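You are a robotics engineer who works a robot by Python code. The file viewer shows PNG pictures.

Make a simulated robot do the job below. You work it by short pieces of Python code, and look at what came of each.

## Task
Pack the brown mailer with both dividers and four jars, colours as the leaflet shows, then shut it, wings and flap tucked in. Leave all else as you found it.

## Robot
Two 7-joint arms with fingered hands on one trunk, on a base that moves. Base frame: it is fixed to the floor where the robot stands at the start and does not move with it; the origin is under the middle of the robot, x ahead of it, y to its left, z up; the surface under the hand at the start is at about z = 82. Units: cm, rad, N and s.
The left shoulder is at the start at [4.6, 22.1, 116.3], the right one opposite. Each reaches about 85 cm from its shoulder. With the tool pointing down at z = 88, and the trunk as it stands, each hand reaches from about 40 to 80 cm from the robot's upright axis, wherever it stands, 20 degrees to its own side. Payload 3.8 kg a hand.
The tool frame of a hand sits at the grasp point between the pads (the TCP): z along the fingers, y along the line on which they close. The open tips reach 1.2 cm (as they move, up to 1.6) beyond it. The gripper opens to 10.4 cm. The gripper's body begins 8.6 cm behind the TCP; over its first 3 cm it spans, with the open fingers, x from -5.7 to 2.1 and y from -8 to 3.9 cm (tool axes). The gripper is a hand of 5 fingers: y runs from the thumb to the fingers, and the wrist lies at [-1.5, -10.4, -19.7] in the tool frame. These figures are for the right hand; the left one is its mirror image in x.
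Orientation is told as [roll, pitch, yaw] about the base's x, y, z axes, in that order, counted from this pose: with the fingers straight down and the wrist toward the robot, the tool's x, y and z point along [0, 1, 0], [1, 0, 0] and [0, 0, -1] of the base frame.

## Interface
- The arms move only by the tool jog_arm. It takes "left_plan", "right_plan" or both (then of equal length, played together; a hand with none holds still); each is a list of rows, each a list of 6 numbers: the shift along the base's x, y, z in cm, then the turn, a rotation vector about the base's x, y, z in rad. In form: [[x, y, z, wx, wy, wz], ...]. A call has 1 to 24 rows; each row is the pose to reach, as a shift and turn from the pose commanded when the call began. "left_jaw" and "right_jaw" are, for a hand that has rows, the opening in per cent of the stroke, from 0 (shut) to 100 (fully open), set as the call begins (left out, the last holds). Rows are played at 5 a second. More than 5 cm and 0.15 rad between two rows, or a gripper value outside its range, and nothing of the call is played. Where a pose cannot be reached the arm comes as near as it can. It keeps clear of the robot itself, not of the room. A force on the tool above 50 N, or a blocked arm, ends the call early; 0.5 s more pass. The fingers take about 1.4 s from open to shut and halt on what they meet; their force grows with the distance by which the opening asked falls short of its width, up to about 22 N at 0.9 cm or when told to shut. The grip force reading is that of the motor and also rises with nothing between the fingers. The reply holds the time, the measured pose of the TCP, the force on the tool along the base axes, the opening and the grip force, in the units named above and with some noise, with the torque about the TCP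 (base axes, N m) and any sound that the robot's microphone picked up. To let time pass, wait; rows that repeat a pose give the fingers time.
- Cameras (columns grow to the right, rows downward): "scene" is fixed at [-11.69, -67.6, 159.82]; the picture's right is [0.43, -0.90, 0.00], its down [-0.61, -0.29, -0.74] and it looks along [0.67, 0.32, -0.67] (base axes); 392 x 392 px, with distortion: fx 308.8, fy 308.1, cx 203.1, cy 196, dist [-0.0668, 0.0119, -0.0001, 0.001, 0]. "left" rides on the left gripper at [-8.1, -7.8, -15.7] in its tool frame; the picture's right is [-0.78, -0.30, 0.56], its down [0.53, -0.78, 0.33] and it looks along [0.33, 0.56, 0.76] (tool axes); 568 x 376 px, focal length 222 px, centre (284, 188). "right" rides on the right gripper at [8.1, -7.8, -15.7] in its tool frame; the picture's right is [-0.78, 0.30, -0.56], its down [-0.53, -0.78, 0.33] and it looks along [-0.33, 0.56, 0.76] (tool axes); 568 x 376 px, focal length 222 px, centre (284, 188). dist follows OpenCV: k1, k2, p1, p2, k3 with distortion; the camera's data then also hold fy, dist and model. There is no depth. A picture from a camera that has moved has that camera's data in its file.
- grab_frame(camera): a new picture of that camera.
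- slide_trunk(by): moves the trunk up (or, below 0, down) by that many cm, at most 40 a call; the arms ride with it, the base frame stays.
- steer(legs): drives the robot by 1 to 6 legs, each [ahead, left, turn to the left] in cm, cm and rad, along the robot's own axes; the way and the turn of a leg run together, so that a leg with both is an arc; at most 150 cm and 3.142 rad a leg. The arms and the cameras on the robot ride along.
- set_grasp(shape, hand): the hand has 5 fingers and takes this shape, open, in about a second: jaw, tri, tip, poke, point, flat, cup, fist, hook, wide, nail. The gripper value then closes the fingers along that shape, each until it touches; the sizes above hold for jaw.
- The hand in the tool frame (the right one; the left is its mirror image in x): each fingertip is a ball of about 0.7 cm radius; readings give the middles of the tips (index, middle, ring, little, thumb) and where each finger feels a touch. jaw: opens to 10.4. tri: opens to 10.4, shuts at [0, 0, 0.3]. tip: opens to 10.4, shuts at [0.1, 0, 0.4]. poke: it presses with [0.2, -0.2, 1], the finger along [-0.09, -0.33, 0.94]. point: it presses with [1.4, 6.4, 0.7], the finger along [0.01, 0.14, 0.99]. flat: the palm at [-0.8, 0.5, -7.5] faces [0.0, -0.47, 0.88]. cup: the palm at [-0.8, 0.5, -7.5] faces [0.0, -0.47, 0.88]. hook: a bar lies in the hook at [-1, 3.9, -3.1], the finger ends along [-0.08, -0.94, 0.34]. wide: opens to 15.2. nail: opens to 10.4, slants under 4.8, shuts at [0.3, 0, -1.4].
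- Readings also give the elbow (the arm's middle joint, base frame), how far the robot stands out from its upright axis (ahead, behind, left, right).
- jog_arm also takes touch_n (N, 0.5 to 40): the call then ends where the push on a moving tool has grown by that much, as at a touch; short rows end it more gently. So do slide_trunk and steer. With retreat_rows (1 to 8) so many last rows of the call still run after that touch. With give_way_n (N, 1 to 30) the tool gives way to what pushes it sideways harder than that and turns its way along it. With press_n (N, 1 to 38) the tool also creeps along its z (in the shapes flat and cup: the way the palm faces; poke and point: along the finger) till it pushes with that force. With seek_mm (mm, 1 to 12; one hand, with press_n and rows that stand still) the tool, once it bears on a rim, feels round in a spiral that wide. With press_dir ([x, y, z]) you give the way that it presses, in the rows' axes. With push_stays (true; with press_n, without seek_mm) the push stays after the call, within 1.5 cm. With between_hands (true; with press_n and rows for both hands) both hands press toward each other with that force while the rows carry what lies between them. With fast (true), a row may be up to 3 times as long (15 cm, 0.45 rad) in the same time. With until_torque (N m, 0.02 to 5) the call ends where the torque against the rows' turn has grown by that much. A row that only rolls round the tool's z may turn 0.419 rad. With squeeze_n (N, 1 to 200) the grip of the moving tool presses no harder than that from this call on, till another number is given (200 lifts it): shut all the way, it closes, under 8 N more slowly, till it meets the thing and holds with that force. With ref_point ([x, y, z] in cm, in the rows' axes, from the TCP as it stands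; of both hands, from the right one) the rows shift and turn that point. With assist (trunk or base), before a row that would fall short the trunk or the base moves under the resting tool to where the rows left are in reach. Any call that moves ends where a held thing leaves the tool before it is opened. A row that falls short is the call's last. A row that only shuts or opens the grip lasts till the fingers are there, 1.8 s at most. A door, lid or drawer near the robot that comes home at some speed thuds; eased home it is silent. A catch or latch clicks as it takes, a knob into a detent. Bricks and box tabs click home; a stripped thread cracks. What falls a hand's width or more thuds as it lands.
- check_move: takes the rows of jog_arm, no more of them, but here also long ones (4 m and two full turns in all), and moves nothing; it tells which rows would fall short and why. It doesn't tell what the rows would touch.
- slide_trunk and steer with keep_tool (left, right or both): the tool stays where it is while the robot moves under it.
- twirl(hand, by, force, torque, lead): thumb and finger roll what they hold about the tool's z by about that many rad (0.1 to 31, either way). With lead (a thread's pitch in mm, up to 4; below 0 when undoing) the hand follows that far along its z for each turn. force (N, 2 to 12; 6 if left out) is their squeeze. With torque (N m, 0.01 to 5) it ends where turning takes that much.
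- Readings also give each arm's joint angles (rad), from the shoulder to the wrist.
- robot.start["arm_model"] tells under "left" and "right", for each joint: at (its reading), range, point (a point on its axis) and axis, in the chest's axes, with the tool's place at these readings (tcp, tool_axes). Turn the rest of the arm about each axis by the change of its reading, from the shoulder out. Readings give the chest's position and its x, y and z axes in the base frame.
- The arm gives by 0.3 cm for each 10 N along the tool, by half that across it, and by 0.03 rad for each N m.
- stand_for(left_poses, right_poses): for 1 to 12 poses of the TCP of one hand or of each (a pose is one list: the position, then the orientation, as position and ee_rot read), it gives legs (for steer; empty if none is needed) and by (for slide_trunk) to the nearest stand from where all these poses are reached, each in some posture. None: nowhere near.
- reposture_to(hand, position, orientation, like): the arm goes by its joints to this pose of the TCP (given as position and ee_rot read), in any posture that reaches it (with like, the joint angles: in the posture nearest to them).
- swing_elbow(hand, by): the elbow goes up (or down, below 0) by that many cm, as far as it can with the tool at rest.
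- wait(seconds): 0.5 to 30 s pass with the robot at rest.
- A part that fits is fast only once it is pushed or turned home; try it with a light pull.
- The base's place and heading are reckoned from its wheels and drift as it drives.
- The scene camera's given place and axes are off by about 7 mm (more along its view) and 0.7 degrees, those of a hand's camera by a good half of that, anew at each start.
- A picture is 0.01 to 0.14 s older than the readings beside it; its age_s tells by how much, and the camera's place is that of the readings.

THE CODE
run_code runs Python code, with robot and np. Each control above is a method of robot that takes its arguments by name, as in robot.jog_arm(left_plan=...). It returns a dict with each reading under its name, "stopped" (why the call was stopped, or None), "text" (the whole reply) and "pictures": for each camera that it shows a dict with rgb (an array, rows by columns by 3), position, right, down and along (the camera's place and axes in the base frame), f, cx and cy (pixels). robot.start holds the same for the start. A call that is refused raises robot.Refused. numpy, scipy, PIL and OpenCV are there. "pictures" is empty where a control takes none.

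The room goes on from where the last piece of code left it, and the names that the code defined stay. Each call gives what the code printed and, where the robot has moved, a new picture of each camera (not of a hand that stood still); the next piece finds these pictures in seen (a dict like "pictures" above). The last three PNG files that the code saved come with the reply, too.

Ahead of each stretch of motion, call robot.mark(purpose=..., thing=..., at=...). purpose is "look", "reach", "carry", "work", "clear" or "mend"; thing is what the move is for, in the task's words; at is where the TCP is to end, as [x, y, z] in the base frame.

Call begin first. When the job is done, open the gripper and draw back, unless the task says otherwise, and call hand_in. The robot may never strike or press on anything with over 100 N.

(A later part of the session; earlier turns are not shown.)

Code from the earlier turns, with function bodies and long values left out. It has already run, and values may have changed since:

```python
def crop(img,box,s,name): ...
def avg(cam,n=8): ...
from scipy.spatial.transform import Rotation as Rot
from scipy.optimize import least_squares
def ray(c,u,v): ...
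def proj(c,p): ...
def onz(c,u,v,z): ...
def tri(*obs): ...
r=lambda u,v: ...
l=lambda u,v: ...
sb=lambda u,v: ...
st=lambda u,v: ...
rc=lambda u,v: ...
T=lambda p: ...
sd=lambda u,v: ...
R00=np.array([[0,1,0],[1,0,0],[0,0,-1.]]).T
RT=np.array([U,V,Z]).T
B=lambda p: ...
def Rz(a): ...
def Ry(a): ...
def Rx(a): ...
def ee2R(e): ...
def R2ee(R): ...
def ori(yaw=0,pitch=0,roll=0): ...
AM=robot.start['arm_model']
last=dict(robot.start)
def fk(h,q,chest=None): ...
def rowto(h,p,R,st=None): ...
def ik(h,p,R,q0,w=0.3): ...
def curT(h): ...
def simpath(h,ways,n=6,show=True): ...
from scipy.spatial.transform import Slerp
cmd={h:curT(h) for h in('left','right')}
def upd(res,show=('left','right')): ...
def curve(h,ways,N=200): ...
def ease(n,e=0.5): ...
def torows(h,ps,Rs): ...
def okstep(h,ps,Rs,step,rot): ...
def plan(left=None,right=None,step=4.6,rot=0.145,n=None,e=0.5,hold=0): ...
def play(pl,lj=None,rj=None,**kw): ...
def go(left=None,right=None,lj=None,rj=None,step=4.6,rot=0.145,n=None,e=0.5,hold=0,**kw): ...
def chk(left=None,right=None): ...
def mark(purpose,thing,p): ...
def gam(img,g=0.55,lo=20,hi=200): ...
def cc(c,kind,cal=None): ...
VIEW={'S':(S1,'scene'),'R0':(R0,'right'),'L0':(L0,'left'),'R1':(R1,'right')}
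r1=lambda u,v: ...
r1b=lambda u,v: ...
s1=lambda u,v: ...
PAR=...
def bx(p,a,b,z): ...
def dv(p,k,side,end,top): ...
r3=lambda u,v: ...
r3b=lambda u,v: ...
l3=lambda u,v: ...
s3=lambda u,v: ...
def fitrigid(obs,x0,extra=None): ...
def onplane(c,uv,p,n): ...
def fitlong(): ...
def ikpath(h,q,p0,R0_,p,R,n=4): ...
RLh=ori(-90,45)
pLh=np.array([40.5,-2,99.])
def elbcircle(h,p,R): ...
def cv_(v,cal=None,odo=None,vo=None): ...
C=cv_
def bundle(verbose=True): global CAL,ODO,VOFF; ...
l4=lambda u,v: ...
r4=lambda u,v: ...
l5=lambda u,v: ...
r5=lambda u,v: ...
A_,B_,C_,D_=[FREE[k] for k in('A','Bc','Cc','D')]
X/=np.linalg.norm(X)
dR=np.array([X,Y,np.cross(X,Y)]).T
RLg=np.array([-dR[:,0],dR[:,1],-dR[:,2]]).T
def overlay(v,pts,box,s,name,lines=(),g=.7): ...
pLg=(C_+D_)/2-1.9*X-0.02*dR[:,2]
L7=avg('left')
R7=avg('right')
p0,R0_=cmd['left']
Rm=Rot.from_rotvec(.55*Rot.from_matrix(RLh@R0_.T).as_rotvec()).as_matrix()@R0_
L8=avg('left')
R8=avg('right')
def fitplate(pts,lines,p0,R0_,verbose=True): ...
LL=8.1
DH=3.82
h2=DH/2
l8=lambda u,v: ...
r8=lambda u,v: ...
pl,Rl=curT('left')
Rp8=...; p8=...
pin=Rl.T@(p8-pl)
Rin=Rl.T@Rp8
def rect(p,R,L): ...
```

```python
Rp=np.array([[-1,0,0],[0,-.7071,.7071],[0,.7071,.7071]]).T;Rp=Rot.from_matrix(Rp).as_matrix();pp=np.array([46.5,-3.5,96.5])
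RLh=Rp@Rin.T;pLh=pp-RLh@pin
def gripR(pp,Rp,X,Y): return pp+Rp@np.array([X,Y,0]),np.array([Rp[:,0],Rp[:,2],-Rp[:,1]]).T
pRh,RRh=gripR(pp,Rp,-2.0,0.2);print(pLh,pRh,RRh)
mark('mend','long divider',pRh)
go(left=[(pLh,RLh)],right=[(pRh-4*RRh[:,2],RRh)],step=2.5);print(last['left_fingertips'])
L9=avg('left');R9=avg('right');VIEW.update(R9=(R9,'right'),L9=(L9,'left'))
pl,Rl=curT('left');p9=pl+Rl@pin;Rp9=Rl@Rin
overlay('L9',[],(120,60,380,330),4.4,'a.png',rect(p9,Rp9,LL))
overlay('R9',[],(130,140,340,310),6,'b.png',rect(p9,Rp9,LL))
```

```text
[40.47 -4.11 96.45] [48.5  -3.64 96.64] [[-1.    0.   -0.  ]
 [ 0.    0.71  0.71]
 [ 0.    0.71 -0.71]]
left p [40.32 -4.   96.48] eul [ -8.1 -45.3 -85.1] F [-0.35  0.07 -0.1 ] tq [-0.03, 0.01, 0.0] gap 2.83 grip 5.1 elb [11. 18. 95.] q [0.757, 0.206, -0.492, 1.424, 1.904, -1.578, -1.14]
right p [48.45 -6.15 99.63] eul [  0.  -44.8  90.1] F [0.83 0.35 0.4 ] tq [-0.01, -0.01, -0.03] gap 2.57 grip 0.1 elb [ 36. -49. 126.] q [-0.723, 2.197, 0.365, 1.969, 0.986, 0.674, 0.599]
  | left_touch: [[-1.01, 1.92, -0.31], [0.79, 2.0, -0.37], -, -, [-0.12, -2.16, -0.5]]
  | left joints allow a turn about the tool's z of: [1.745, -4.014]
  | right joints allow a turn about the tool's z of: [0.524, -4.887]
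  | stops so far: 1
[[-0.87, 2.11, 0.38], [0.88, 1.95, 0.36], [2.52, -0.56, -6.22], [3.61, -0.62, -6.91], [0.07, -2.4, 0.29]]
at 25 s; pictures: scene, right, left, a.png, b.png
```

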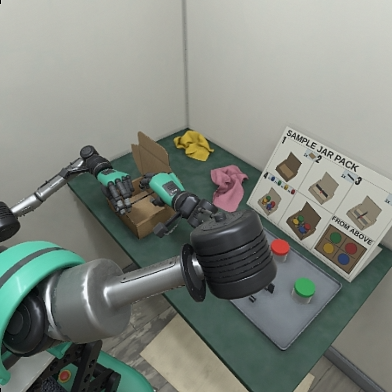

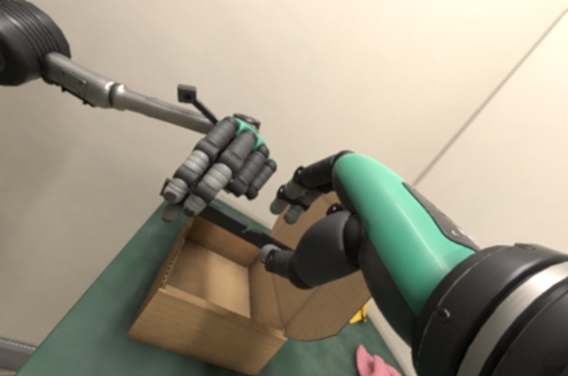

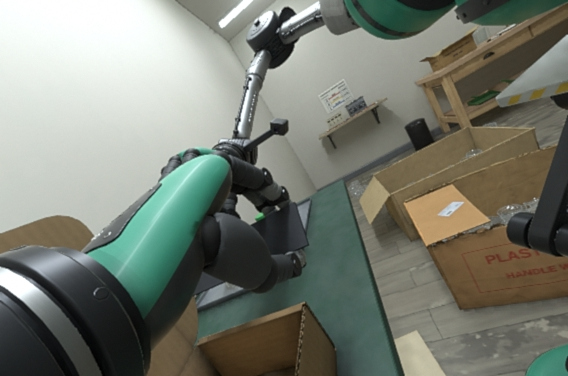

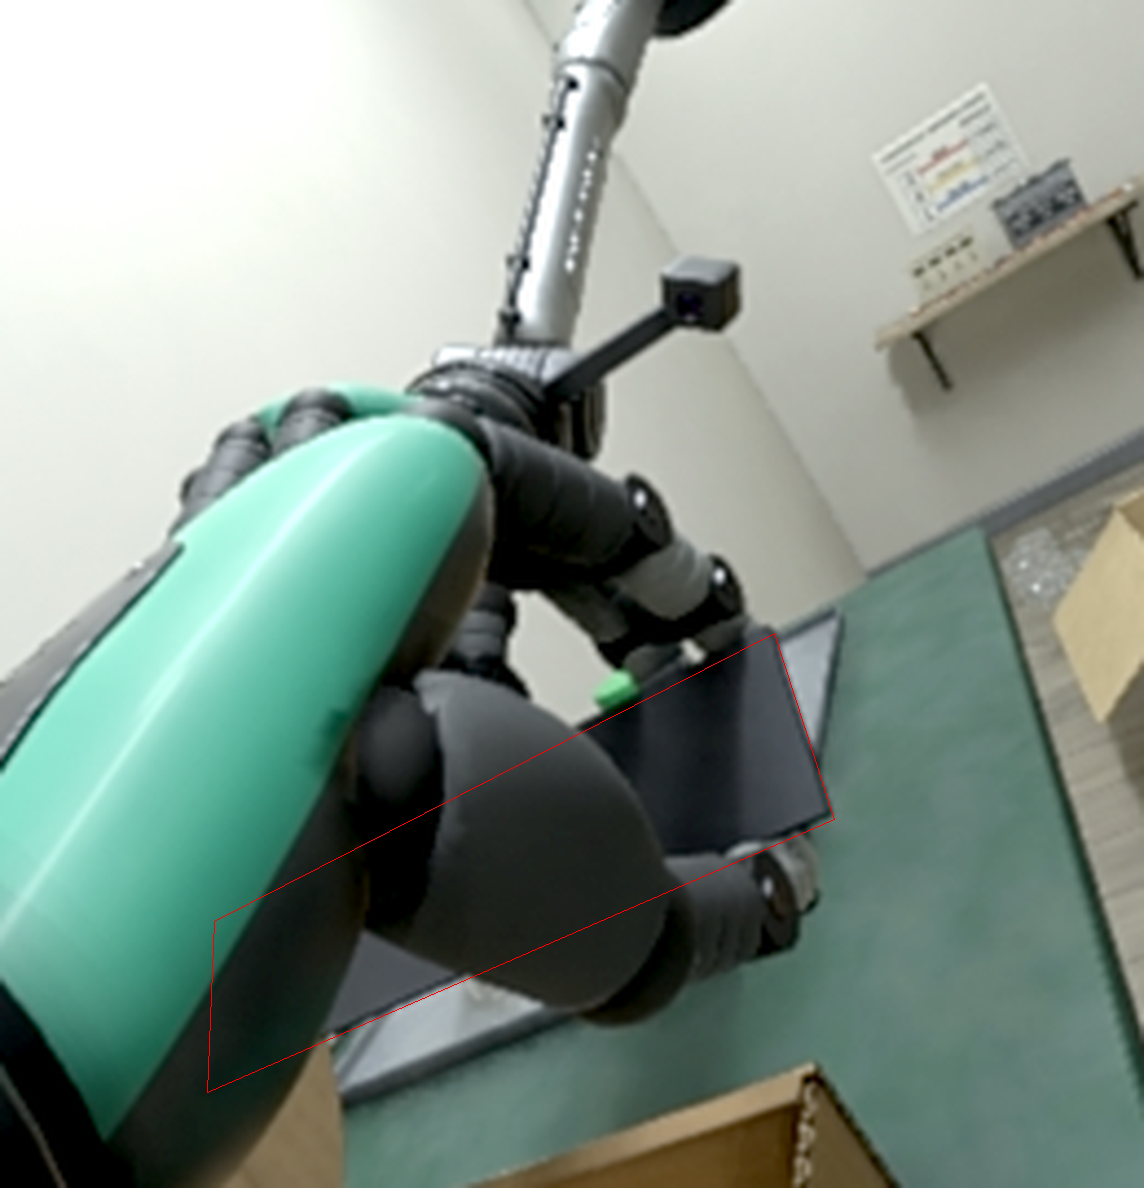

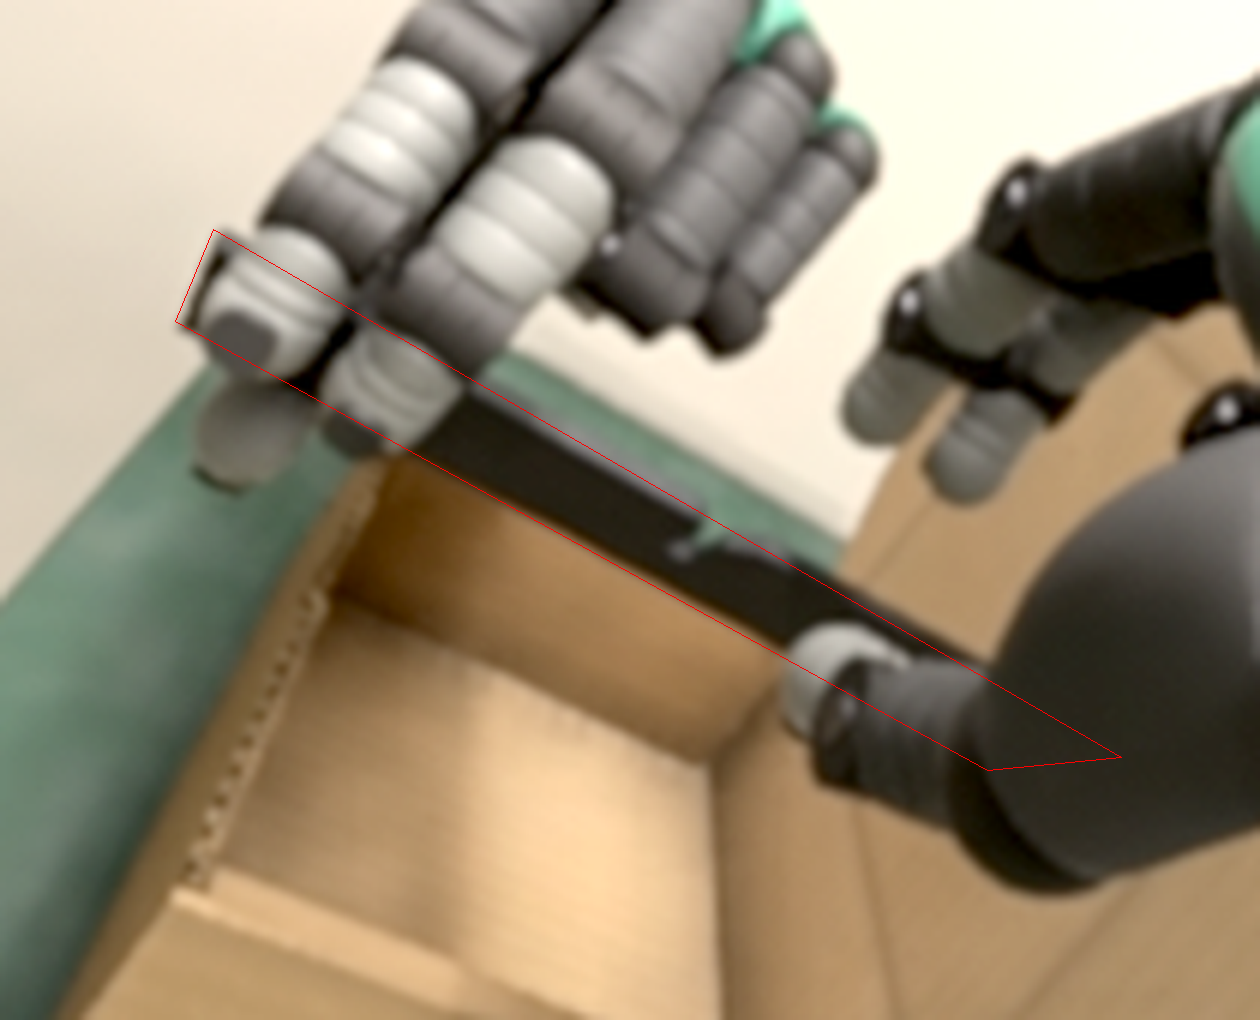

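```python
ps=[robot.grab_frame(camera='right')['pictures']['right']['position'] for i in range(4)];print(np.array(ps))
def avg(cam,n=8):
    fr=[robot.grab_frame(camera=cam)['pictures'][cam] for i in range(n)]
    q=dict(fr[-1]);q['rgb']=np.clip(np.mean([np.asarray(p['rgb'],float) for p in fr],0)+.5,0,255).astype(np.uint8)
    for k in('position','right','down','along'): q[k]=np.mean([p[k] for p in fr],0)
    return q
def sync(*hs):
    for h in hs or('left','right'): cmd[h]=curT(h)
sync()
pRh,RRh=gripR(p9,Rp9,-2.3,0.2)
go(right=[(pRh,RRh)],step=1.5)
go(right=[cmd['right']],rj=0,n=1,squeeze_n=6);print(last['right_fingertips'],last['left_fingertips'])
def look(tag,cams=('left','right'),n=8):
    for c in cams: VIEW[c[0].upper()+tag]=(avg(c,n),c)
look('10')
overlay('R10',[],(130,130,340,300),6,'b.png',rect(p9,Rp9,LL))
```

```text
[[ 28.04 -36.65 105.24]
 [ 28.04 -36.65 105.24]
 [ 28.04 -36.65 105.24]
 [ 28.04 -36.65 105.24]]
right p [48.63 -3.54 96.55] eul [  0.6 -45.2  89. ] F [-0.54  0.75 -0.2 ] tq [-0.01, -0.02, 0.0] gap 2.57 grip 0.0 elb [ 38. -47. 124.] q [-0.909, 2.251, 0.489, 1.908, 1.08, 0.661, 0.487]
  | left_touch: [[-0.92, 1.94, -0.35], [0.81, 2.02, -0.35], -, -, [-0.11, -2.06, -0.52]]
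  | right joints allow a turn about the tool's z of: [0.524, -4.712]
  | stops so far: 1
right p [48.61 -3.58 96.56] eul [  0.5 -45.2  89. ] F [0.28 0.12 0.2 ] tq [0.01, 0.03, -0.01] gap 0.0 grip 6.0 elb [ 38. -47. 124.] q [-0.908, 2.251, 0.487, 1.909, 1.08, 0.661, 0.485]
  | left_mean force: [-0.08, -0.03, -0.15]
  | left_touch: [[-1.0, 2.11, -1.29], -, -, -, [-0.05, -1.93, -0.94]]
  | right_mean force: [-0.08, -0.1, -0.06]
  | right_touch: [[0.8, 0.15, 0.38], [-0.8, -0.06, 0.5], -, -, [-0.02, -0.25, 0.41]]
  | right joints allow a turn about the tool's z of: [0.524, -4.712]
  | stops so far: 1
[[0.89, 0.69, 0.44], [-0.93, 0.53, 0.47], [-2.5, -0.68, -5.65], [-3.61, -0.89, -6.25], [0.05, -0.81, 0.28]] [[-0.83, 1.82, 0.37], [0.88, 1.95, 0.36], [2.52, -0.56, -6.22], [3.61, -0.62, -6.91], [-0.11, -2.08, 0.33]]
at 27 s; pictures: scene, right, b.png
```

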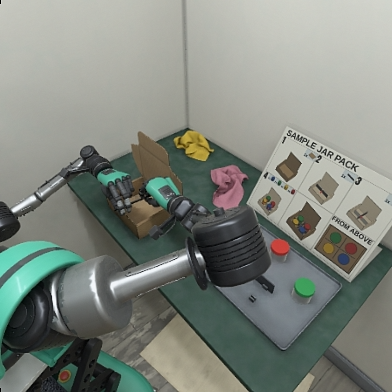

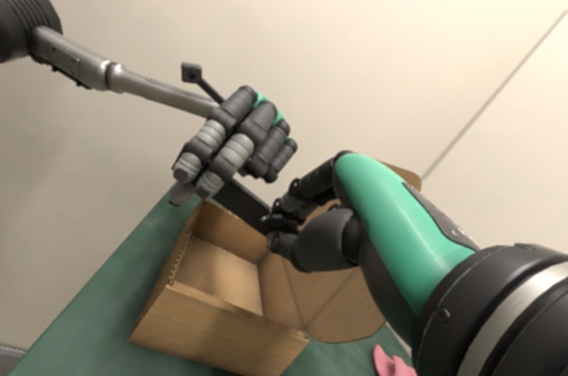

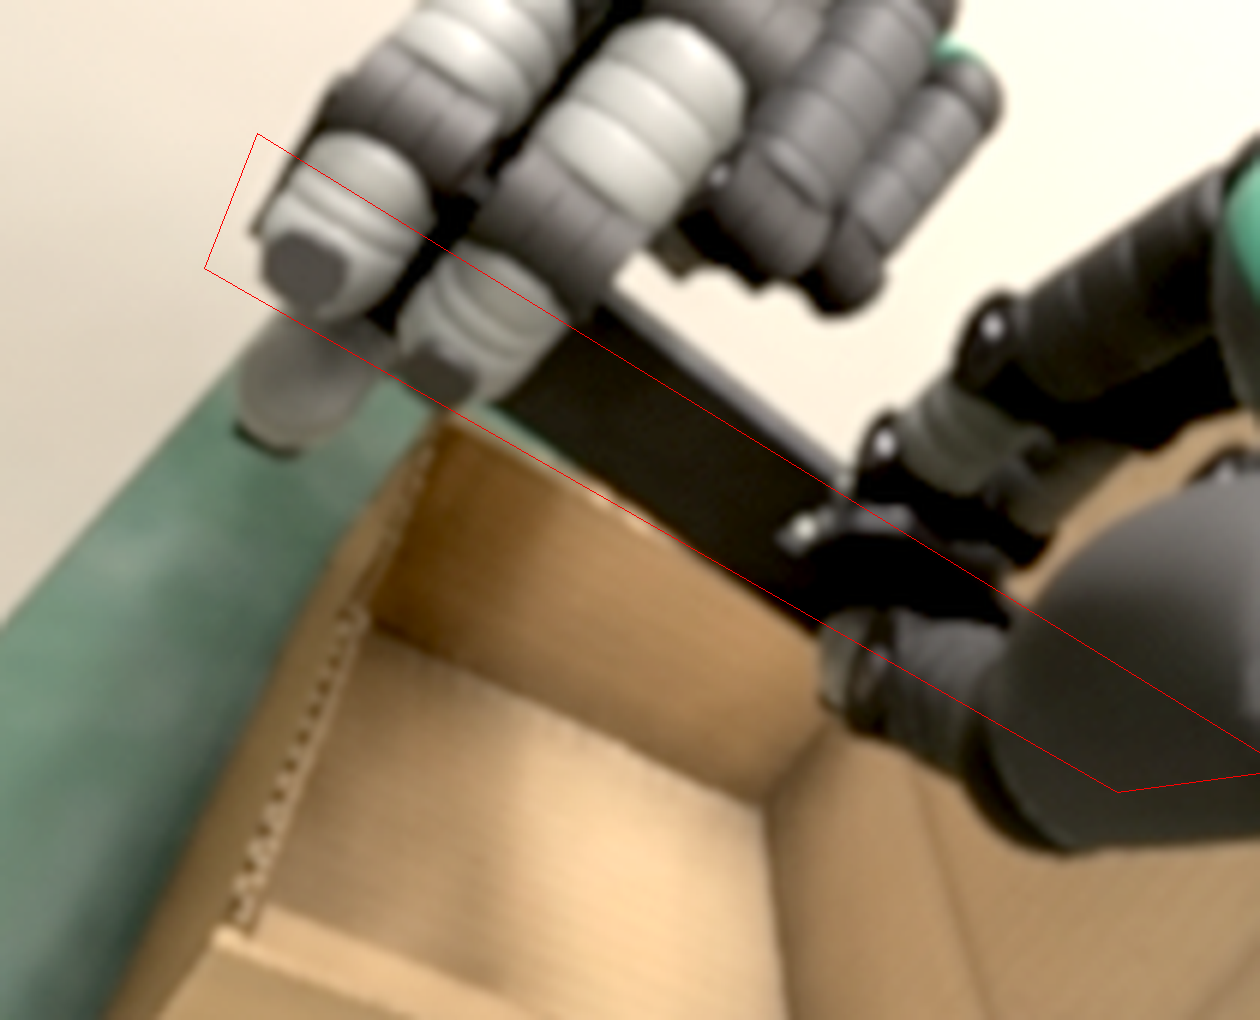

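```python
sync()
mark('clear','long divider',(49,20,99))
pl,Rl=cmd['left']
go(left=[(pl-.3*Rl[:,2],Rl)],lj=56,n=3)
go(left=[(pl-5*Rl[:,2],Rl)],step=2.5,e=0);print(last['right_fingertips'],last['right_finger_gap'])
look('11')
overlay('R11',[],(130,100,340,300),6,'b.png',rect(p9,Rp9,LL))
```

```text
left p [40.47 -3.63 96.7 ] eul [ -8.1 -45.4 -85. ] F [0.21 0.52 0.2 ] tq [0.01, 0.03, -0.02] gap 5.76 grip 0.1 elb [11. 18. 95.] q [0.771, 0.22, -0.506, 1.421, 1.923, -1.569, -1.14]
  | right_touch: [[0.92, 0.24, 0.46], [-0.8, 0.01, 0.45], -, -, [-0.1, -0.22, 0.43]]
  | left joints allow a turn about the tool's z of: [1.745, -4.014]
  | stops so far: 1
left p [40.78 -0.34 99.78] eul [ -8.2 -45.4 -85. ] F [-0.05 -0.13 -0.5 ] tq [0.04, 0.03, -0.04] gap 5.76 grip 0.0 elb [12. 20. 97.] q [0.84, 0.251, -0.456, 1.391, 1.97, -1.634, -1.098]
  | right_touch: [[0.96, 0.17, 0.41], [-0.77, 0.05, 0.33], -, -, [-0.08, -0.2, 0.39]]
  | left joints allow a turn about the tool's z of: [1.745, -4.363]
  | stops so far: 1
[[0.79, 0.66, 0.4], [-0.93, 0.53, 0.47], [-2.52, -0.36, -6.63], [-3.73, -0.59, -6.99], [-0.06, -0.86, 0.39]] 0.0
at 31 s; pictures: scene, left, b.png
```

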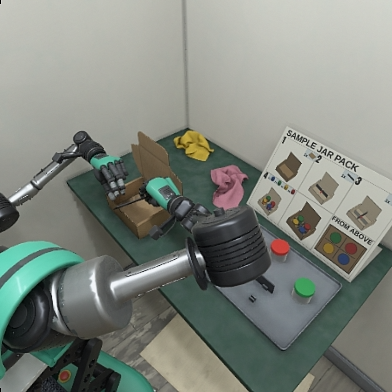

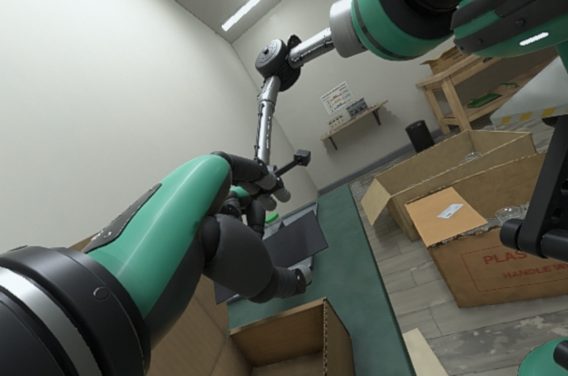

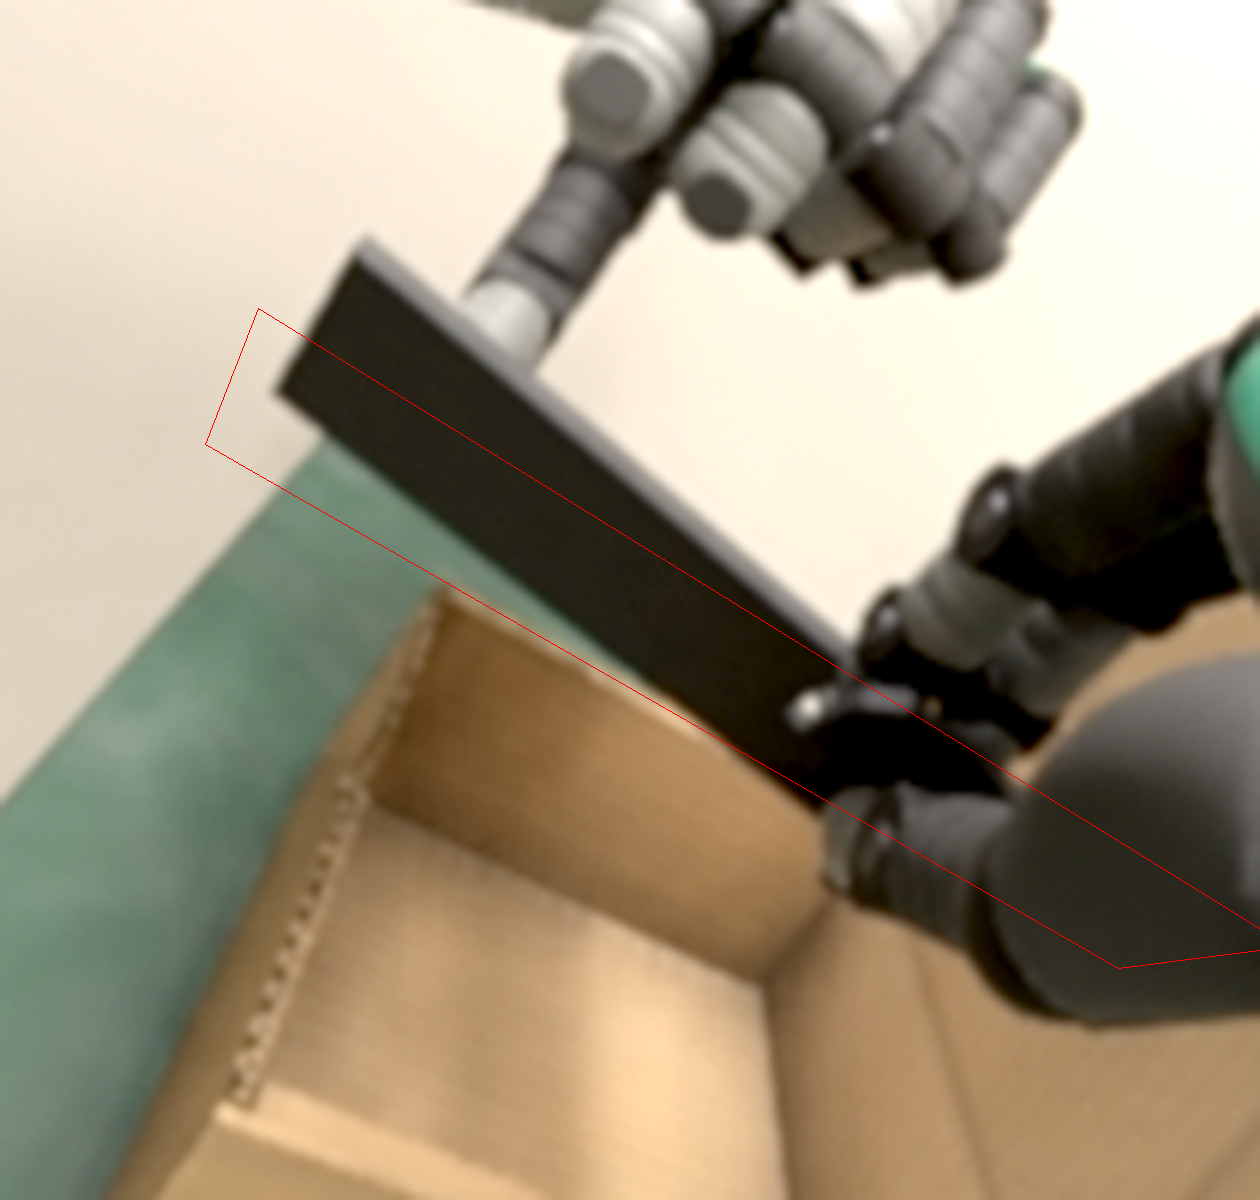

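```python
overlay('L11',[],(195,195,345,320),8,'a.png',g=.55)
```

```text
at 31 s; pictures: a.png
```

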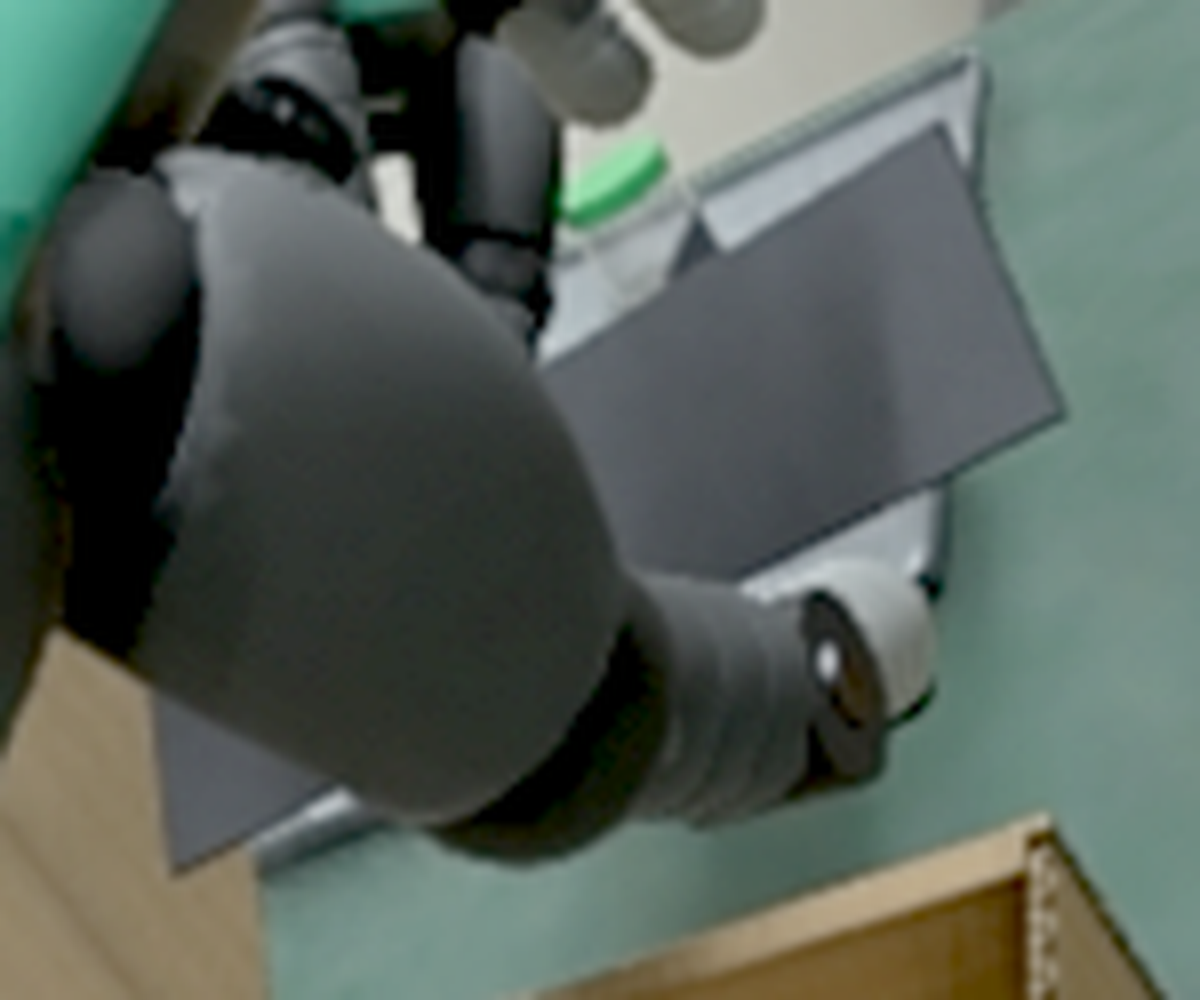

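```python
l11=lambda u,v:(195+u/8,195+v/8);r11=lambda u,v:(130+u/6,100+v/6)
p11,Rp11=fitplate([('L11',(LL,h2,.15),l11(940,119)),('L11',(LL,-h2,.15),l11(1067,410)),('L11',(-LL,-h2,.15),l11(172,876)),('R11',(LL,-h2,-.15),r11(274,391)),('R11',(LL,h2,-.15),r11(355,254)),('R11',(LL,h2,.15),r11(366,235))],
 [('L11',(LL,h2,.15),(-LL,h2,.15),l11(541,370)),('L11',(-LL,h2,.15),(-LL,-h2,.15),l11(153,700)),('R11',(LL,-h2,-.15),(-LL,-h2,-.15),r11(815,805)),('R11',(LL,h2,-.15),(-LL,h2,-.15),r11(830,675)),('R11',(LL,h2,.15),(-LL,h2,.15),r11(845,655))],p9,Rp9)
pr,Rr=curT('right');pinR=Rr.T@(p11-pr);RinR=Rr.T@Rp11;print(pinR,RinR)
# goal: X along +v, Y up, N along +u
BC=np.array([PAR['bu'],PAR['bv'],0]);RB=Rz(PAR['ba'])
Rgoal=RB@np.array([[0,1,0],[0,0,1],[1,0,0.]]).T;pgoal=BC+[0.1,0,PAR['zt']+.35+h2]
RRp=Rgoal@RinR.T;pRp=pgoal-RRp@pinR;print(pRp,np.degrees(Rot.from_matrix(RRp@R00.T).as_euler('xyz')))
sync()
Rmid=Slerp([0,1],Rot.from_matrix([Rr,RRp]))
WR=[((48.3,-3,96.8),Rmid(.25).as_matrix()),(pRp+[-.5,-1,10],Rmid(.75).as_matrix()),(pRp+[0,0,6.8],RRp)]
WL=[((43,8,103),ori(-65,25)),((47,17,101),ori(-35,5)),((49,20,99),ori(-22,0))]
chk(left=WL,right=WR);simpath('left',[('a',*w) for w in WL]);simpath('right',[('a',*w) for w in WR])
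```

```text
res [-1.3  0.5 -2.7  0.1 -0.6 -0.1 -0.3 -0.5 -1.2 -0.5 -0.1  0.2 -0.1 -0.3 -3.8  0.5 -0.3] sd [0.02 0.04 0.02 0.58 0.15 0.22]
[ 2.05 -0.01  0.11] [[ 0.99 -0.04 -0.16]
 [ 0.16  0.01  0.99]
 [-0.03 -1.    0.01]]
[50.84  2.93 84.59] [-2.08 -0.44  9.21]
right hand would fall short: row 6, 7, 8, 9, 10, 11, 12 (row 6: joint 2, 5 at its end (1 is at the shoulder); short by 0.9 cm and 0.105 rad; the last pose is in reach with the trunk moved by -5.0 cm; with assist the robot looks for a place from which the rows are in reach)
left fingertips at the last pose, as now bent (base frame): [[54.8, -4.2, 98.8], [56.1, -2.9, 98.8], [54.2, 1.2, 104.7], [54.9, 2.1, 105.4], [50.3, 1.6, 98.9]]
right fingertips at the last pose, as now bent (base frame): [[48.8, -16.8, 91.0], [48.2, -18.4, 90.9], [47.0, -19.6, 98.1], [46.5, -20.6, 98.5], [47.2, -17.2, 91.0]]
a            err 0.00/0.00 q [ 0.9   0.5  -0.42  1.69  1.67 -1.45 -0.77] elb [ 9. 26. 99.] wr [ 37.  25. 116.]
a            err 0.00/0.00 q [ 1.07  0.57 -0.56  1.63  1.26 -1.46 -0.35] elb [ 10.  28. 103.] wr [ 38.  25. 120.]
a            err 0.00/0.00 q [ 1.11  0.55 -0.62  1.54  1.1  -1.45 -0.18] elb [ 11.  28. 104.] wr [ 40.  25. 119.]
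a            err 0.01/0.01 q [-0.74  2.27  0.45  2.15  2.08  0.37 -0.22] elb [ 36. -47. 127.] wr [ 44. -22. 107.]
a            err 12.46/12.46 q [-0.71  2.55  0.37  2.08  2.84  0.42 -0.3 ] elb [ 37. -41. 131.] wr [ 45. -19. 107.]
a            err 20.97/20.97 q [-0.75  2.55  0.31  1.99  2.84  0.29 -0.08] elb [ 38. -41. 130.] wr [ 47. -21. 105.]
at 31 s; pictures: scene
```

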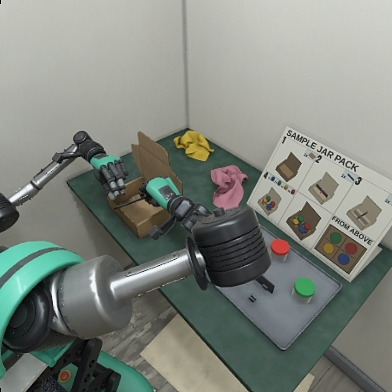

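```python
qR=np.array(last['right_joint angles'])
def showjp(h,q0,q1,n=8,held=None):
    for t in np.linspace(0,1,n+1):
        p,R,pts=fk(h,q0+(q1-q0)*t);p=T(p);R=RT.T@R
        s='' if held is None else str([(p+R@x).round(0) for x in held])
        print(f'{t:.2f}',p.round(1),np.degrees(Rot.from_matrix(R@R00.T).as_euler('xyz')).round(0),'elb',T(pts[3]).round(0),s)
held=[pinR+RinR@np.array([a*LL,-h2,0]) for a in(1,-1)]
for tgt in[pRp+[0,0,7],pRp+[-3,-3,10]]:
  for seed in([0.9,0.5,-1.0,1.7,0.2,-1.6,1.3],[0.6,0.0,-.6,1.66,-.3,-1.69,.9]):
    q1,e=ik('right',tgt,RRp,np.array(seed));print(tgt,q1,e);showjp('right',qR,q1,6,held)
# Cartesian routes
for nm,w in dict(a=[((48.3,-3,97),ori(90,0)),(pRp+[0,0,7],RRp)],b=[((48.3,-3,97),ori(60,45)),((49,0,97),ori(20,30)),(pRp+[0,0,7],RRp)],c=[((48.3,-3,97),ori(90,15)),((49,0,95),ori(50,-5)),(pRp+[0,0,7],RRp)]).items():
    print(nm);chk(right=w)
```

```text
[50.84  2.93 91.59] [ 1.07  0.3  -1.    1.72  0.32 -1.79  1.17] 0.0015471718122675527
0.00 [48.6 -3.6 96.5] [  1. -45.  89.] elb [ 38. -47. 124.] [array([38., -1., 96.]), array([54., -3., 94.])]
0.17 [ 61.7 -19.3  94.8] [ -5. -33.  63.] elb [ 32. -56. 123.] [array([ 54., -13.,  93.]), array([ 67., -22.,  93.])]
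0.33 [ 65.7 -31.4  89.9] [  0. -24.  34.] elb [ 27. -60. 116.] [array([ 62., -22.,  89.]), array([ 69., -36.,  87.])]
0.50 [ 64.5 -32.3  82.4] [  8. -13.  14.] elb [ 26. -59. 107.] [array([ 63., -22.,  82.]), array([ 65., -38.,  79.])]
0.67 [ 61.5 -22.4  78.5] [11. -1.  7.] elb [ 28. -52.  99.] [array([ 62., -12.,  79.]), array([ 61., -28.,  75.])]
0.83 [57.2 -8.4 81.9] [8. 5. 8.] elb [ 33. -42.  97.] [array([57.,  2., 81.]), array([ 56., -14.,  79.])]
1.00 [50.8  2.9 91.6] [-2. -0.  9.] elb [ 37. -31. 101.] [array([50., 13., 89.]), array([51., -3., 89.])]
[50.84  2.93 91.59] [ 0.72 -0.04 -0.59  1.72 -0.2  -1.81  0.73] 0.0010749204975484927
0.00 [48.6 -3.6 96.5] [  1. -45.  89.] elb [ 38. -47. 124.] [array([38., -1., 96.]), array([54., -3., 94.])]
0.17 [ 61.8 -19.5  94.5] [-12. -33.  69.] elb [ 31. -56. 121.] [array([ 54., -13.,  92.]), array([ 67., -22.,  93.])]
0.33 [ 66.4 -32.9  89.1] [-13. -26.  44.] elb [ 25. -60. 113.] [array([ 62., -24.,  86.]), array([ 70., -38.,  88.])]
0.50 [ 65.4 -35.8  81. ] [ -8. -18.  22.] elb [ 23. -58. 103.] [array([ 64., -26.,  78.]), array([ 67., -42.,  79.])]
0.67 [ 62.7 -26.9  75.9] [-3. -9. 11.] elb [ 24. -50.  94.] [array([ 62., -17.,  74.]), array([ 63., -33.,  74.])]
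0.83 [ 58.6 -11.4  79.4] [-1. -2.  8.] elb [ 27. -38.  91.] [array([58., -1., 78.]), array([ 58., -17.,  77.])]
1.00 [50.8  2.9 91.6] [-2. -0.  9.] elb [ 28. -25.  94.] [array([50., 13., 89.]), array([51., -3., 89.])]
[47.84 -0.07 94.59] [ 1.05  0.36 -0.97  1.92  0.36 -1.92  1.19] 0.0017509122131817657
0.00 [48.6 -3.6 96.5] [  1. -45.  89.] elb [ 38. -47. 124.] [array([38., -1., 96.]), array([54., -3., 94.])]
0.17 [ 60.4 -18.3  94.6] [ -4. -32.  63.] elb [ 32. -55. 123.] [array([ 53., -12.,  93.]), array([ 66., -21.,  92.])]
0.33 [ 63.9 -29.2  90.2] [  1. -23.  36.] elb [ 27. -60. 116.] [array([ 59., -20.,  89.]), array([ 67., -34.,  88.])]
0.50 [ 62.5 -30.   84.2] [  7. -12.  17.] elb [ 26. -59. 108.] [array([ 61., -20.,  84.]), array([ 63., -35.,  81.])]
0.67 [ 59.2 -21.3  81.5] [10. -1.  9.] elb [ 28. -53. 100.] [array([ 59., -11.,  82.]), array([ 59., -27.,  78.])]
0.83 [54.5 -9.3 85.5] [7. 5. 9.] elb [ 33. -44.  98.] [array([54.,  1., 85.]), array([ 54., -15.,  83.])]
1.00 [47.8 -0.1 94.6] [-2. -0.  9.] elb [ 37. -33. 101.] [array([47., 10., 92.]), array([48., -6., 92.])]
[47.84 -0.07 94.59] [ 0.69 -0.   -0.59  1.92 -0.2  -1.96  0.7 ] 0.0017608366129890866
0.00 [48.6 -3.6 96.5] [  1. -45.  89.] elb [ 38. -47. 124.] [array([38., -1., 96.]), array([54., -3., 94.])]
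0.17 [ 60.4 -18.7  93.8] [-11. -32.  70.] elb [ 31. -56. 121.] [array([ 52., -13.,  91.]), array([ 66., -21.,  92.])]
0.33 [ 64.4 -30.9  88.6] [-13. -24.  46.] elb [ 26. -60. 113.] [array([ 60., -22.,  86.]), array([ 68., -36.,  87.])]
0.50 [ 63.3 -33.4  81.9] [ -9. -17.  26.] elb [ 23. -59. 103.] [array([ 61., -24.,  79.]), array([ 65., -39.,  80.])]
0.67 [ 60.4 -25.5  78.5] [-5. -8. 15.] elb [ 23. -51.  94.] [array([ 59., -15.,  76.]), array([ 61., -32.,  77.])]
0.83 [ 56.  -12.1  82.9] [-3. -2. 10.] elb [ 26. -39.  91.] [array([56., -2., 81.]), array([ 56., -18.,  81.])]
1.00 [47.8 -0.1 94.6] [-2. -0.  9.] elb [ 28. -26.  93.] [array([47., 10., 92.]), array([48., -6., 92.])]
a
right hand would fall short: row 6, 7, 8, 9, 10, 11, 12 (row 6: joint 2, 7 at its end (1 is at the shoulder); short by 0.3 cm and 0.07 rad; the last pose is in reach with the trunk moved by -5.0 cm; with assist the robot looks for a place from which the rows are in reach)
right fingertips at the last pose, as now bent (base frame): [[48.8, -16.8, 91.2], [48.2, -18.4, 91.1], [47.0, -19.6, 98.3], [46.5, -20.6, 98.7], [47.2, -17.2, 91.2]]
b
right hand would fall short: row 6, 7, 8, 9, 10, 11, 12 (row 6: joint 2, 5 at its end (1 is at the shoulder); short by 0.6 cm and 0.122 rad; the last pose is in reach with the trunk moved by -5.0 cm; with assist the robot looks for a place from which the rows are in reach)
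right fingertips at the last pose, as now bent (base frame): [[48.8, -16.8, 91.2], [48.2, -18.4, 91.1], [47.0, -19.6, 98.3], [46.5, -20.6, 98.7], [47.2, -17.2, 91.2]]
c
right hand would fall short: row 6, 7, 8, 9, 10, 11, 12 (row 6: joint 2, 7 at its end (1 is at the shoulder); short by 0.9 cm and 0.157 rad; the last pose is in reach with the trunk moved by -5.0 cm; with assist the robot looks for a place from which the rows are in reach)
right fingertips at the last pose, as now bent (base frame): [[48.8, -16.8, 91.2], [48.2, -18.4, 91.1], [47.0, -19.6, 98.3], [46.5, -20.6, 98.7], [47.2, -17.2, 91.2]]
at 31 s; pictures: scene
```

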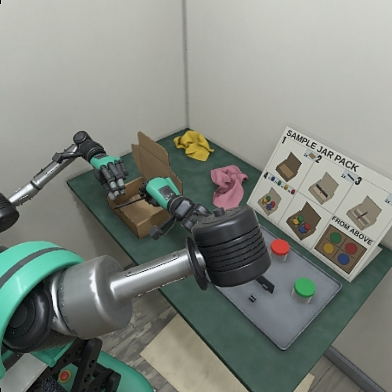

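```python
def chk2(left=None,right=None,n=20):
    args={}
    for h,w in(('left',left),('right',right)):
        if w:
            p,R=curve(h,w)(np.arange(1,n+1)/n);args[h+'_plan']=torows(h,p,R)
    return robot.check_move(**args)['text'].split('\n')[0]
for pm in[(48.3,-3,97),(47,-5,99)]:
  for yw,pt in[(75,30),(70,25),(65,20),(60,15),(60,25),(55,20),(50,10),(70,15),(55,30),(45,20)]:
    print(pm,yw,pt,chk2(right=[(pm,ori(yw,pt)),(pRp+[0,0,7],RRp)])[:130])
def selfmotion(h,p,R,q,dz=-1,n=14):
    for i in range(n):
        z0=fk(h,q)[2][3][2]+2*dz;lo,hi=np.array(AM[h]['range']).T
        def f(x):
            a,b,pts=fk(h,x);return np.r_[a-B(p),30*Rot.from_matrix(b@(RT@R).T).as_rotvec(),.5*(pts[3][2]-z0),.05*(x-q)]
        s=least_squares(f,q,bounds=(lo,hi));q=s.x;print(q,T(fk(h,q)[2][3]).round(0),round(np.linalg.norm(s.fun[:6]),2))
selfmotion('right',*curT('right'),qR)
```

```text
(48.3, -3, 97) 75 30 right hand would fall short: row 17, 18, 19, 20 (row 17: joint 1, 2 at its end (1 is at the shoulder); short by 0.3 cm and 0.035 r
(48.3, -3, 97) 70 25 right hand would fall short: row 18, 19, 20 (row 18: joint 1, 2 at its end (1 is at the shoulder); short by 1.2 cm and 0.087 rad; 
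(48.3, -3, 97) 65 20 right hand would fall short: row 18, 19, 20 (row 18: joint 1, 2 at its end (1 is at the shoulder); short by 1.2 cm and 0.087 rad; 
(48.3, -3, 97) 60 15 right hand would fall short: row 18, 19, 20 (row 18: joint 1, 2 at its end (1 is at the shoulder); short by 1.2 cm and 0.087 rad; 
(48.3, -3, 97) 60 25 right hand would fall short: row 9, 10, 11, 12, 13, 14, 15, 16, 17, 18, 19, 20 (row 9: joint 2, 5 at its end (1 is at the shoulder
(48.3, -3, 97) 55 20 right hand would fall short: row 9, 10, 11, 12, 13, 14, 15, 16, 17, 18, 19, 20 (row 9: joint 2, 5 at its end (1 is at the shoulder
(48.3, -3, 97) 50 10 right hand would fall short: row 18, 19, 20 (row 18: joint 1, 2 at its end (1 is at the shoulder); short by 1.2 cm and 0.07 rad; t
(48.3, -3, 97) 70 15 right hand would fall short: row 18, 19, 20 (row 18: joint 1, 2 at its end (1 is at the shoulder); short by 1.2 cm and 0.087 rad; 
(48.3, -3, 97) 55 30 right hand would fall short: row 10, 11, 12, 13, 14, 15, 16, 17, 18, 19, 20 (row 10: joint 2, 5 at its end (1 is at the shoulder);
(48.3, -3, 97) 45 20 right hand would fall short: row 10, 11, 12, 13, 14, 15, 16, 17, 18, 19, 20 (row 10: joint 2, 5 at its end (1 is at the shoulder);
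(47, -5, 99) 75 30 right hand would fall short: row 18, 19, 20 (row 18: joint 1, 2 at its end (1 is at the shoulder); short by 0.8 cm and 0.035 rad; 
(47, -5, 99) 70 25 right hand would fall short: row 18, 19, 20 (row 18: joint 1, 2 at its end (1 is at the shoulder); short by 0.8 cm and 0.035 rad; 
(47, -5, 99) 65 20 right hand would fall short: row 18, 19, 20 (row 18: joint 1, 2 at its end (1 is at the shoulder); short by 0.9 cm and 0.035 rad; 
(47, -5, 99) 60 15 right hand would fall short: row 18, 19, 20 (row 18: joint 1, 2 at its end (1 is at the shoulder); short by 0.8 cm and 0.035 rad; 
(47, -5, 99) 60 25 right hand would fall short: row 18, 19, 20 (row 18: joint 1, 2 at its end (1 is at the shoulder); short by 0.9 cm and 0.035 rad; 
(47, -5, 99) 55 20 right hand would fall short: row 18, 19, 20 (row 18: joint 1, 2 at its end (1 is at the shoulder); short by 0.8 cm and 0.035 rad; 
(47, -5, 99) 50 10 right hand would fall short: row 18, 19, 20 (row 18: joint 1, 2 at its end (1 is at the shoulder); short by 0.6 cm and 0.035 rad; 
(47, -5, 99) 70 15 right hand would fall short: row 18, 19, 20 (row 18: joint 1, 2 at its end (1 is at the shoulder); short by 0.8 cm and 0.052 rad; 
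(47, -5, 99) 55 30 right hand would fall short: row 10, 11, 12, 13, 14, 15, 16, 17, 18, 19, 20 (row 10: joint 2, 5 at its end (1 is at the shoulder);
(47, -5, 99) 45 20 right hand would fall short: row 10, 11, 12, 13, 14, 15, 16, 17, 18, 19, 20 (row 10: joint 2, 5 at its end (1 is at the shoulder);
[-0.99  2.17  0.61  1.91  0.96  0.59  0.55] [ 37. -49. 122.] 0.0
[-1.09  2.1   0.75  1.91  0.81  0.53  0.65] [ 37. -50. 120.] 0.0
[-1.15  2.07  0.83  1.91  0.73  0.5   0.7 ] [ 37. -51. 119.] 0.08
[-1.15  2.07  0.83  1.91  0.73  0.5   0.7 ] [ 37. -51. 119.] 0.15
[-1.15  2.07  0.83  1.91  0.73  0.5   0.7 ] [ 37. -51. 119.] 0.16
[-1.15  2.07  0.83  1.91  0.73  0.5   0.7 ] [ 37. -51. 119.] 0.16
[-1.15  2.07  0.83  1.91  0.73  0.5   0.7 ] [ 37. -51. 119.] 0.16
[-1.15  2.07  0.83  1.91  0.73  0.5   0.7 ] [ 37. -51. 119.] 0.16
[-1.15  2.07  0.83  1.91  0.73  0.5   0.7 ] [ 37. -51. 119.] 0.16
[-1.15  2.07  0.83  1.91  0.73  0.5   0.7 ] [ 37. -51. 119.] 0.16
[-1.15  2.07  0.83  1.91  0.73  0.5   0.7 ] [ 37. -51. 119.] 0.16
[-1.15  2.07  0.83  1.91  0.73  0.5   0.7 ] [ 37. -51. 119.] 0.16
[-1.15  2.07  0.83  1.91  0.73  0.5   0.7 ] [ 37. -51. 119.] 0.16
[-1.15  2.07  0.83  1.91  0.73  0.5   0.7 ] [ 37. -51. 119.] 0.16
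at 31 s; pictures: scene
```

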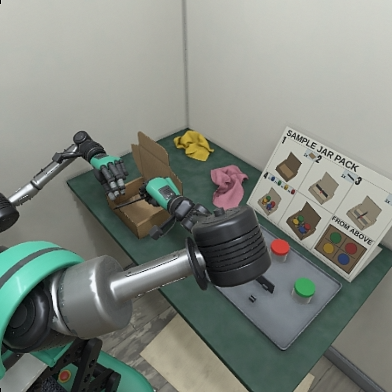

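```python
def chk3(h,ways,sub=4):
    p0,R0_=cmd[h];ps=[];Rs=[]
    for p,R in ways: ps.append(np.array(p,float));Rs.append(R)
    return robot.check_move(**{h+'_plan':torows(h,ps,Rs)})['text'].split('\n')[0]
for u_ in(42,47):
 for v_ in(-12,-17,-22,-27):
  for yw in(45,10):
    print(u_,v_,yw,chk3('right',[((47,-8,98),ori(70,25)),((u_,v_,99),ori(yw,0)),((49,-8,97),RRp),(pRp+[0,0,7],RRp),(pRp,RRp),(pRp+[0,8,0],RRp)])[:110])
```

```text
42 -12 45 right hand would fall short: row 4, 5, 6 (row 4: joint 1, 2 at its end (1 is at the shoulder); short by 6.1 cm
42 -12 10 right hand would fall short: row 4, 5, 6 (row 4: joint 1, 2 at its end (1 is at the shoulder); short by 6.1 cm
42 -17 45 right hand would fall short: row 4, 5, 6 (row 4: joint 1, 2 at its end (1 is at the shoulder); short by 6.1 cm
42 -17 10 right hand would fall short: row 2, 4, 5, 6 (row 2: joint 4 at its end (1 is at the shoulder); short by 5.3 cm
42 -22 45 right hand would fall short: row 2, 3, 4, 5, 6 (row 2: joint 4 at its end (1 is at the shoulder); short by 3.8
42 -22 10 right hand would fall short: row 2, 3, 4, 5, 6 (row 2: joint 4 at its end (1 is at the shoulder); short by 8.8
42 -27 45 right hand would fall short: row 2, 3, 4, 5, 6 (row 2: joint 4 at its end (1 is at the shoulder); short by 6.0
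42 -27 10 right hand would fall short: row 2, 3, 4, 5, 6 (row 2: joint 4 at its end (1 is at the shoulder); short by 12.
47 -12 45 right hand would fall short: row 4, 5, 6 (row 4: joint 1, 2 at its end (1 is at the shoulder); short by 6.1 cm
47 -12 10 right hand would fall short: row 4, 5, 6 (row 4: joint 1, 2 at its end (1 is at the shoulder); short by 6.1 cm
47 -17 45 right hand would fall short: row 4, 5, 6 (row 4: joint 1, 2 at its end (1 is at the shoulder); short by 6.1 cm
47 -17 10 right hand would fall short: row 4, 5, 6 (row 4: joint 1, 2 at its end (1 is at the shoulder); short by 6.1 cm
47 -22 45 right hand would fall short: row 4, 5, 6 (row 4: joint 1, 2 at its end (1 is at the shoulder); short by 6.1 cm
47 -22 10 right hand would fall short: row 4, 5, 6 (row 4: joint 1, 2 at its end (1 is at the shoulder); short by 6.0 cm
47 -27 45 right hand would fall short: row 4, 5, 6 (row 4: joint 1, 2 at its end (1 is at the shoulder); short by 6.1 cm
47 -27 10 right hand would fall short: row 2, 4, 5, 6 (row 2: joint 4 at its end (1 is at the shoulder); short by 6.3 cm
at 31 s; pictures: scene
```

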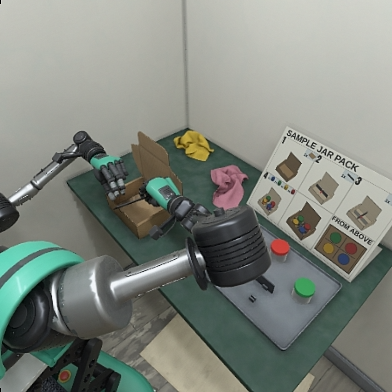

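```python
WOFF=dict(left=np.array([1.5,-10.4,-19.7]),right=np.array([-1.5,-10.4,-19.7]))
def viawrist(h,p1,R1,n=4,start=None):
    p0,R0_=start or cmd[h];w0=p0+R0_@WOFF[h];w1=np.array(p1)+R1@WOFF[h];sl=Slerp([0,1],Rot.from_matrix([R0_,R1]));out=[]
    for t in np.arange(1,n+1)/n:
        R=sl(t).as_matrix();out.append((w0+(w1-w0)*t-R@WOFF[h],R))
    return out
WL=viawrist('left',(49.5,19,103),ori(-3));print([w[0] for w in WL])
pA=np.array([49,-16,96.]);RA=Rz(12)@RRp
WR=[((47.8,-8,97),ori(70,25)),(pA,RA)]
print(chk2(left=WL,right=WR))
qA=simpath('right',[('a',*w) for w in WR])
selfmotion('right',pA,RA,qA,n=14)
```

```text
[array([ 46.01,   1.36, 100.21]), array([ 49.67,   5.68, 100.46]), array([ 50.96,  11.91, 101.19]), array([ 49.5,  19. , 103. ])]
every row is in reach
a            err 0.01/0.01 q [-0.89  1.89  0.78  2.24  1.05 -0.21  0.54] elb [ 33. -55. 120.] wr [ 43. -25. 110.]
a            err 0.00/0.01 q [-0.86  2.02  0.94  2.32  1.02 -1.16  1.35] elb [ 35. -52. 123.] wr [ 39. -21. 116.]
[-1.01  1.98  1.1   2.32  1.   -1.22  1.31] [ 35. -53. 121.] 0.0
[-1.15  1.96  1.25  2.33  0.98 -1.26  1.28] [ 35. -53. 119.] 0.04
[-1.15  1.95  1.24  2.33  0.97 -1.25  1.28] [ 35. -53. 119.] 0.2
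[-1.15  1.95  1.24  2.33  0.97 -1.25  1.28] [ 35. -53. 119.] 0.2
[-1.15  1.95  1.24  2.33  0.97 -1.25  1.28] [ 35. -53. 119.] 0.2
[-1.15  1.95  1.24  2.33  0.97 -1.25  1.28] [ 35. -53. 119.] 0.2
[-1.15  1.95  1.24  2.33  0.97 -1.25  1.28] [ 35. -53. 119.] 0.2
[-1.15  1.95  1.24  2.33  0.97 -1.25  1.28] [ 35. -53. 119.] 0.2
[-1.15  1.95  1.24  2.33  0.97 -1.25  1.28] [ 35. -53. 119.] 0.2
[-1.15  1.95  1.24  2.33  0.97 -1.25  1.28] [ 35. -53. 119.] 0.2
[-1.15  1.95  1.24  2.33  0.97 -1.25  1.28] [ 35. -53. 119.] 0.2
[-1.15  1.95  1.24  2.33  0.97 -1.25  1.28] [ 35. -53. 119.] 0.2
[-1.15  1.95  1.24  2.33  0.97 -1.25  1.28] [ 35. -53. 119.] 0.2
[-1.15  1.95  1.24  2.33  0.97 -1.25  1.28] [ 35. -53. 119.] 0.2
at 31 s; pictures: scene
```

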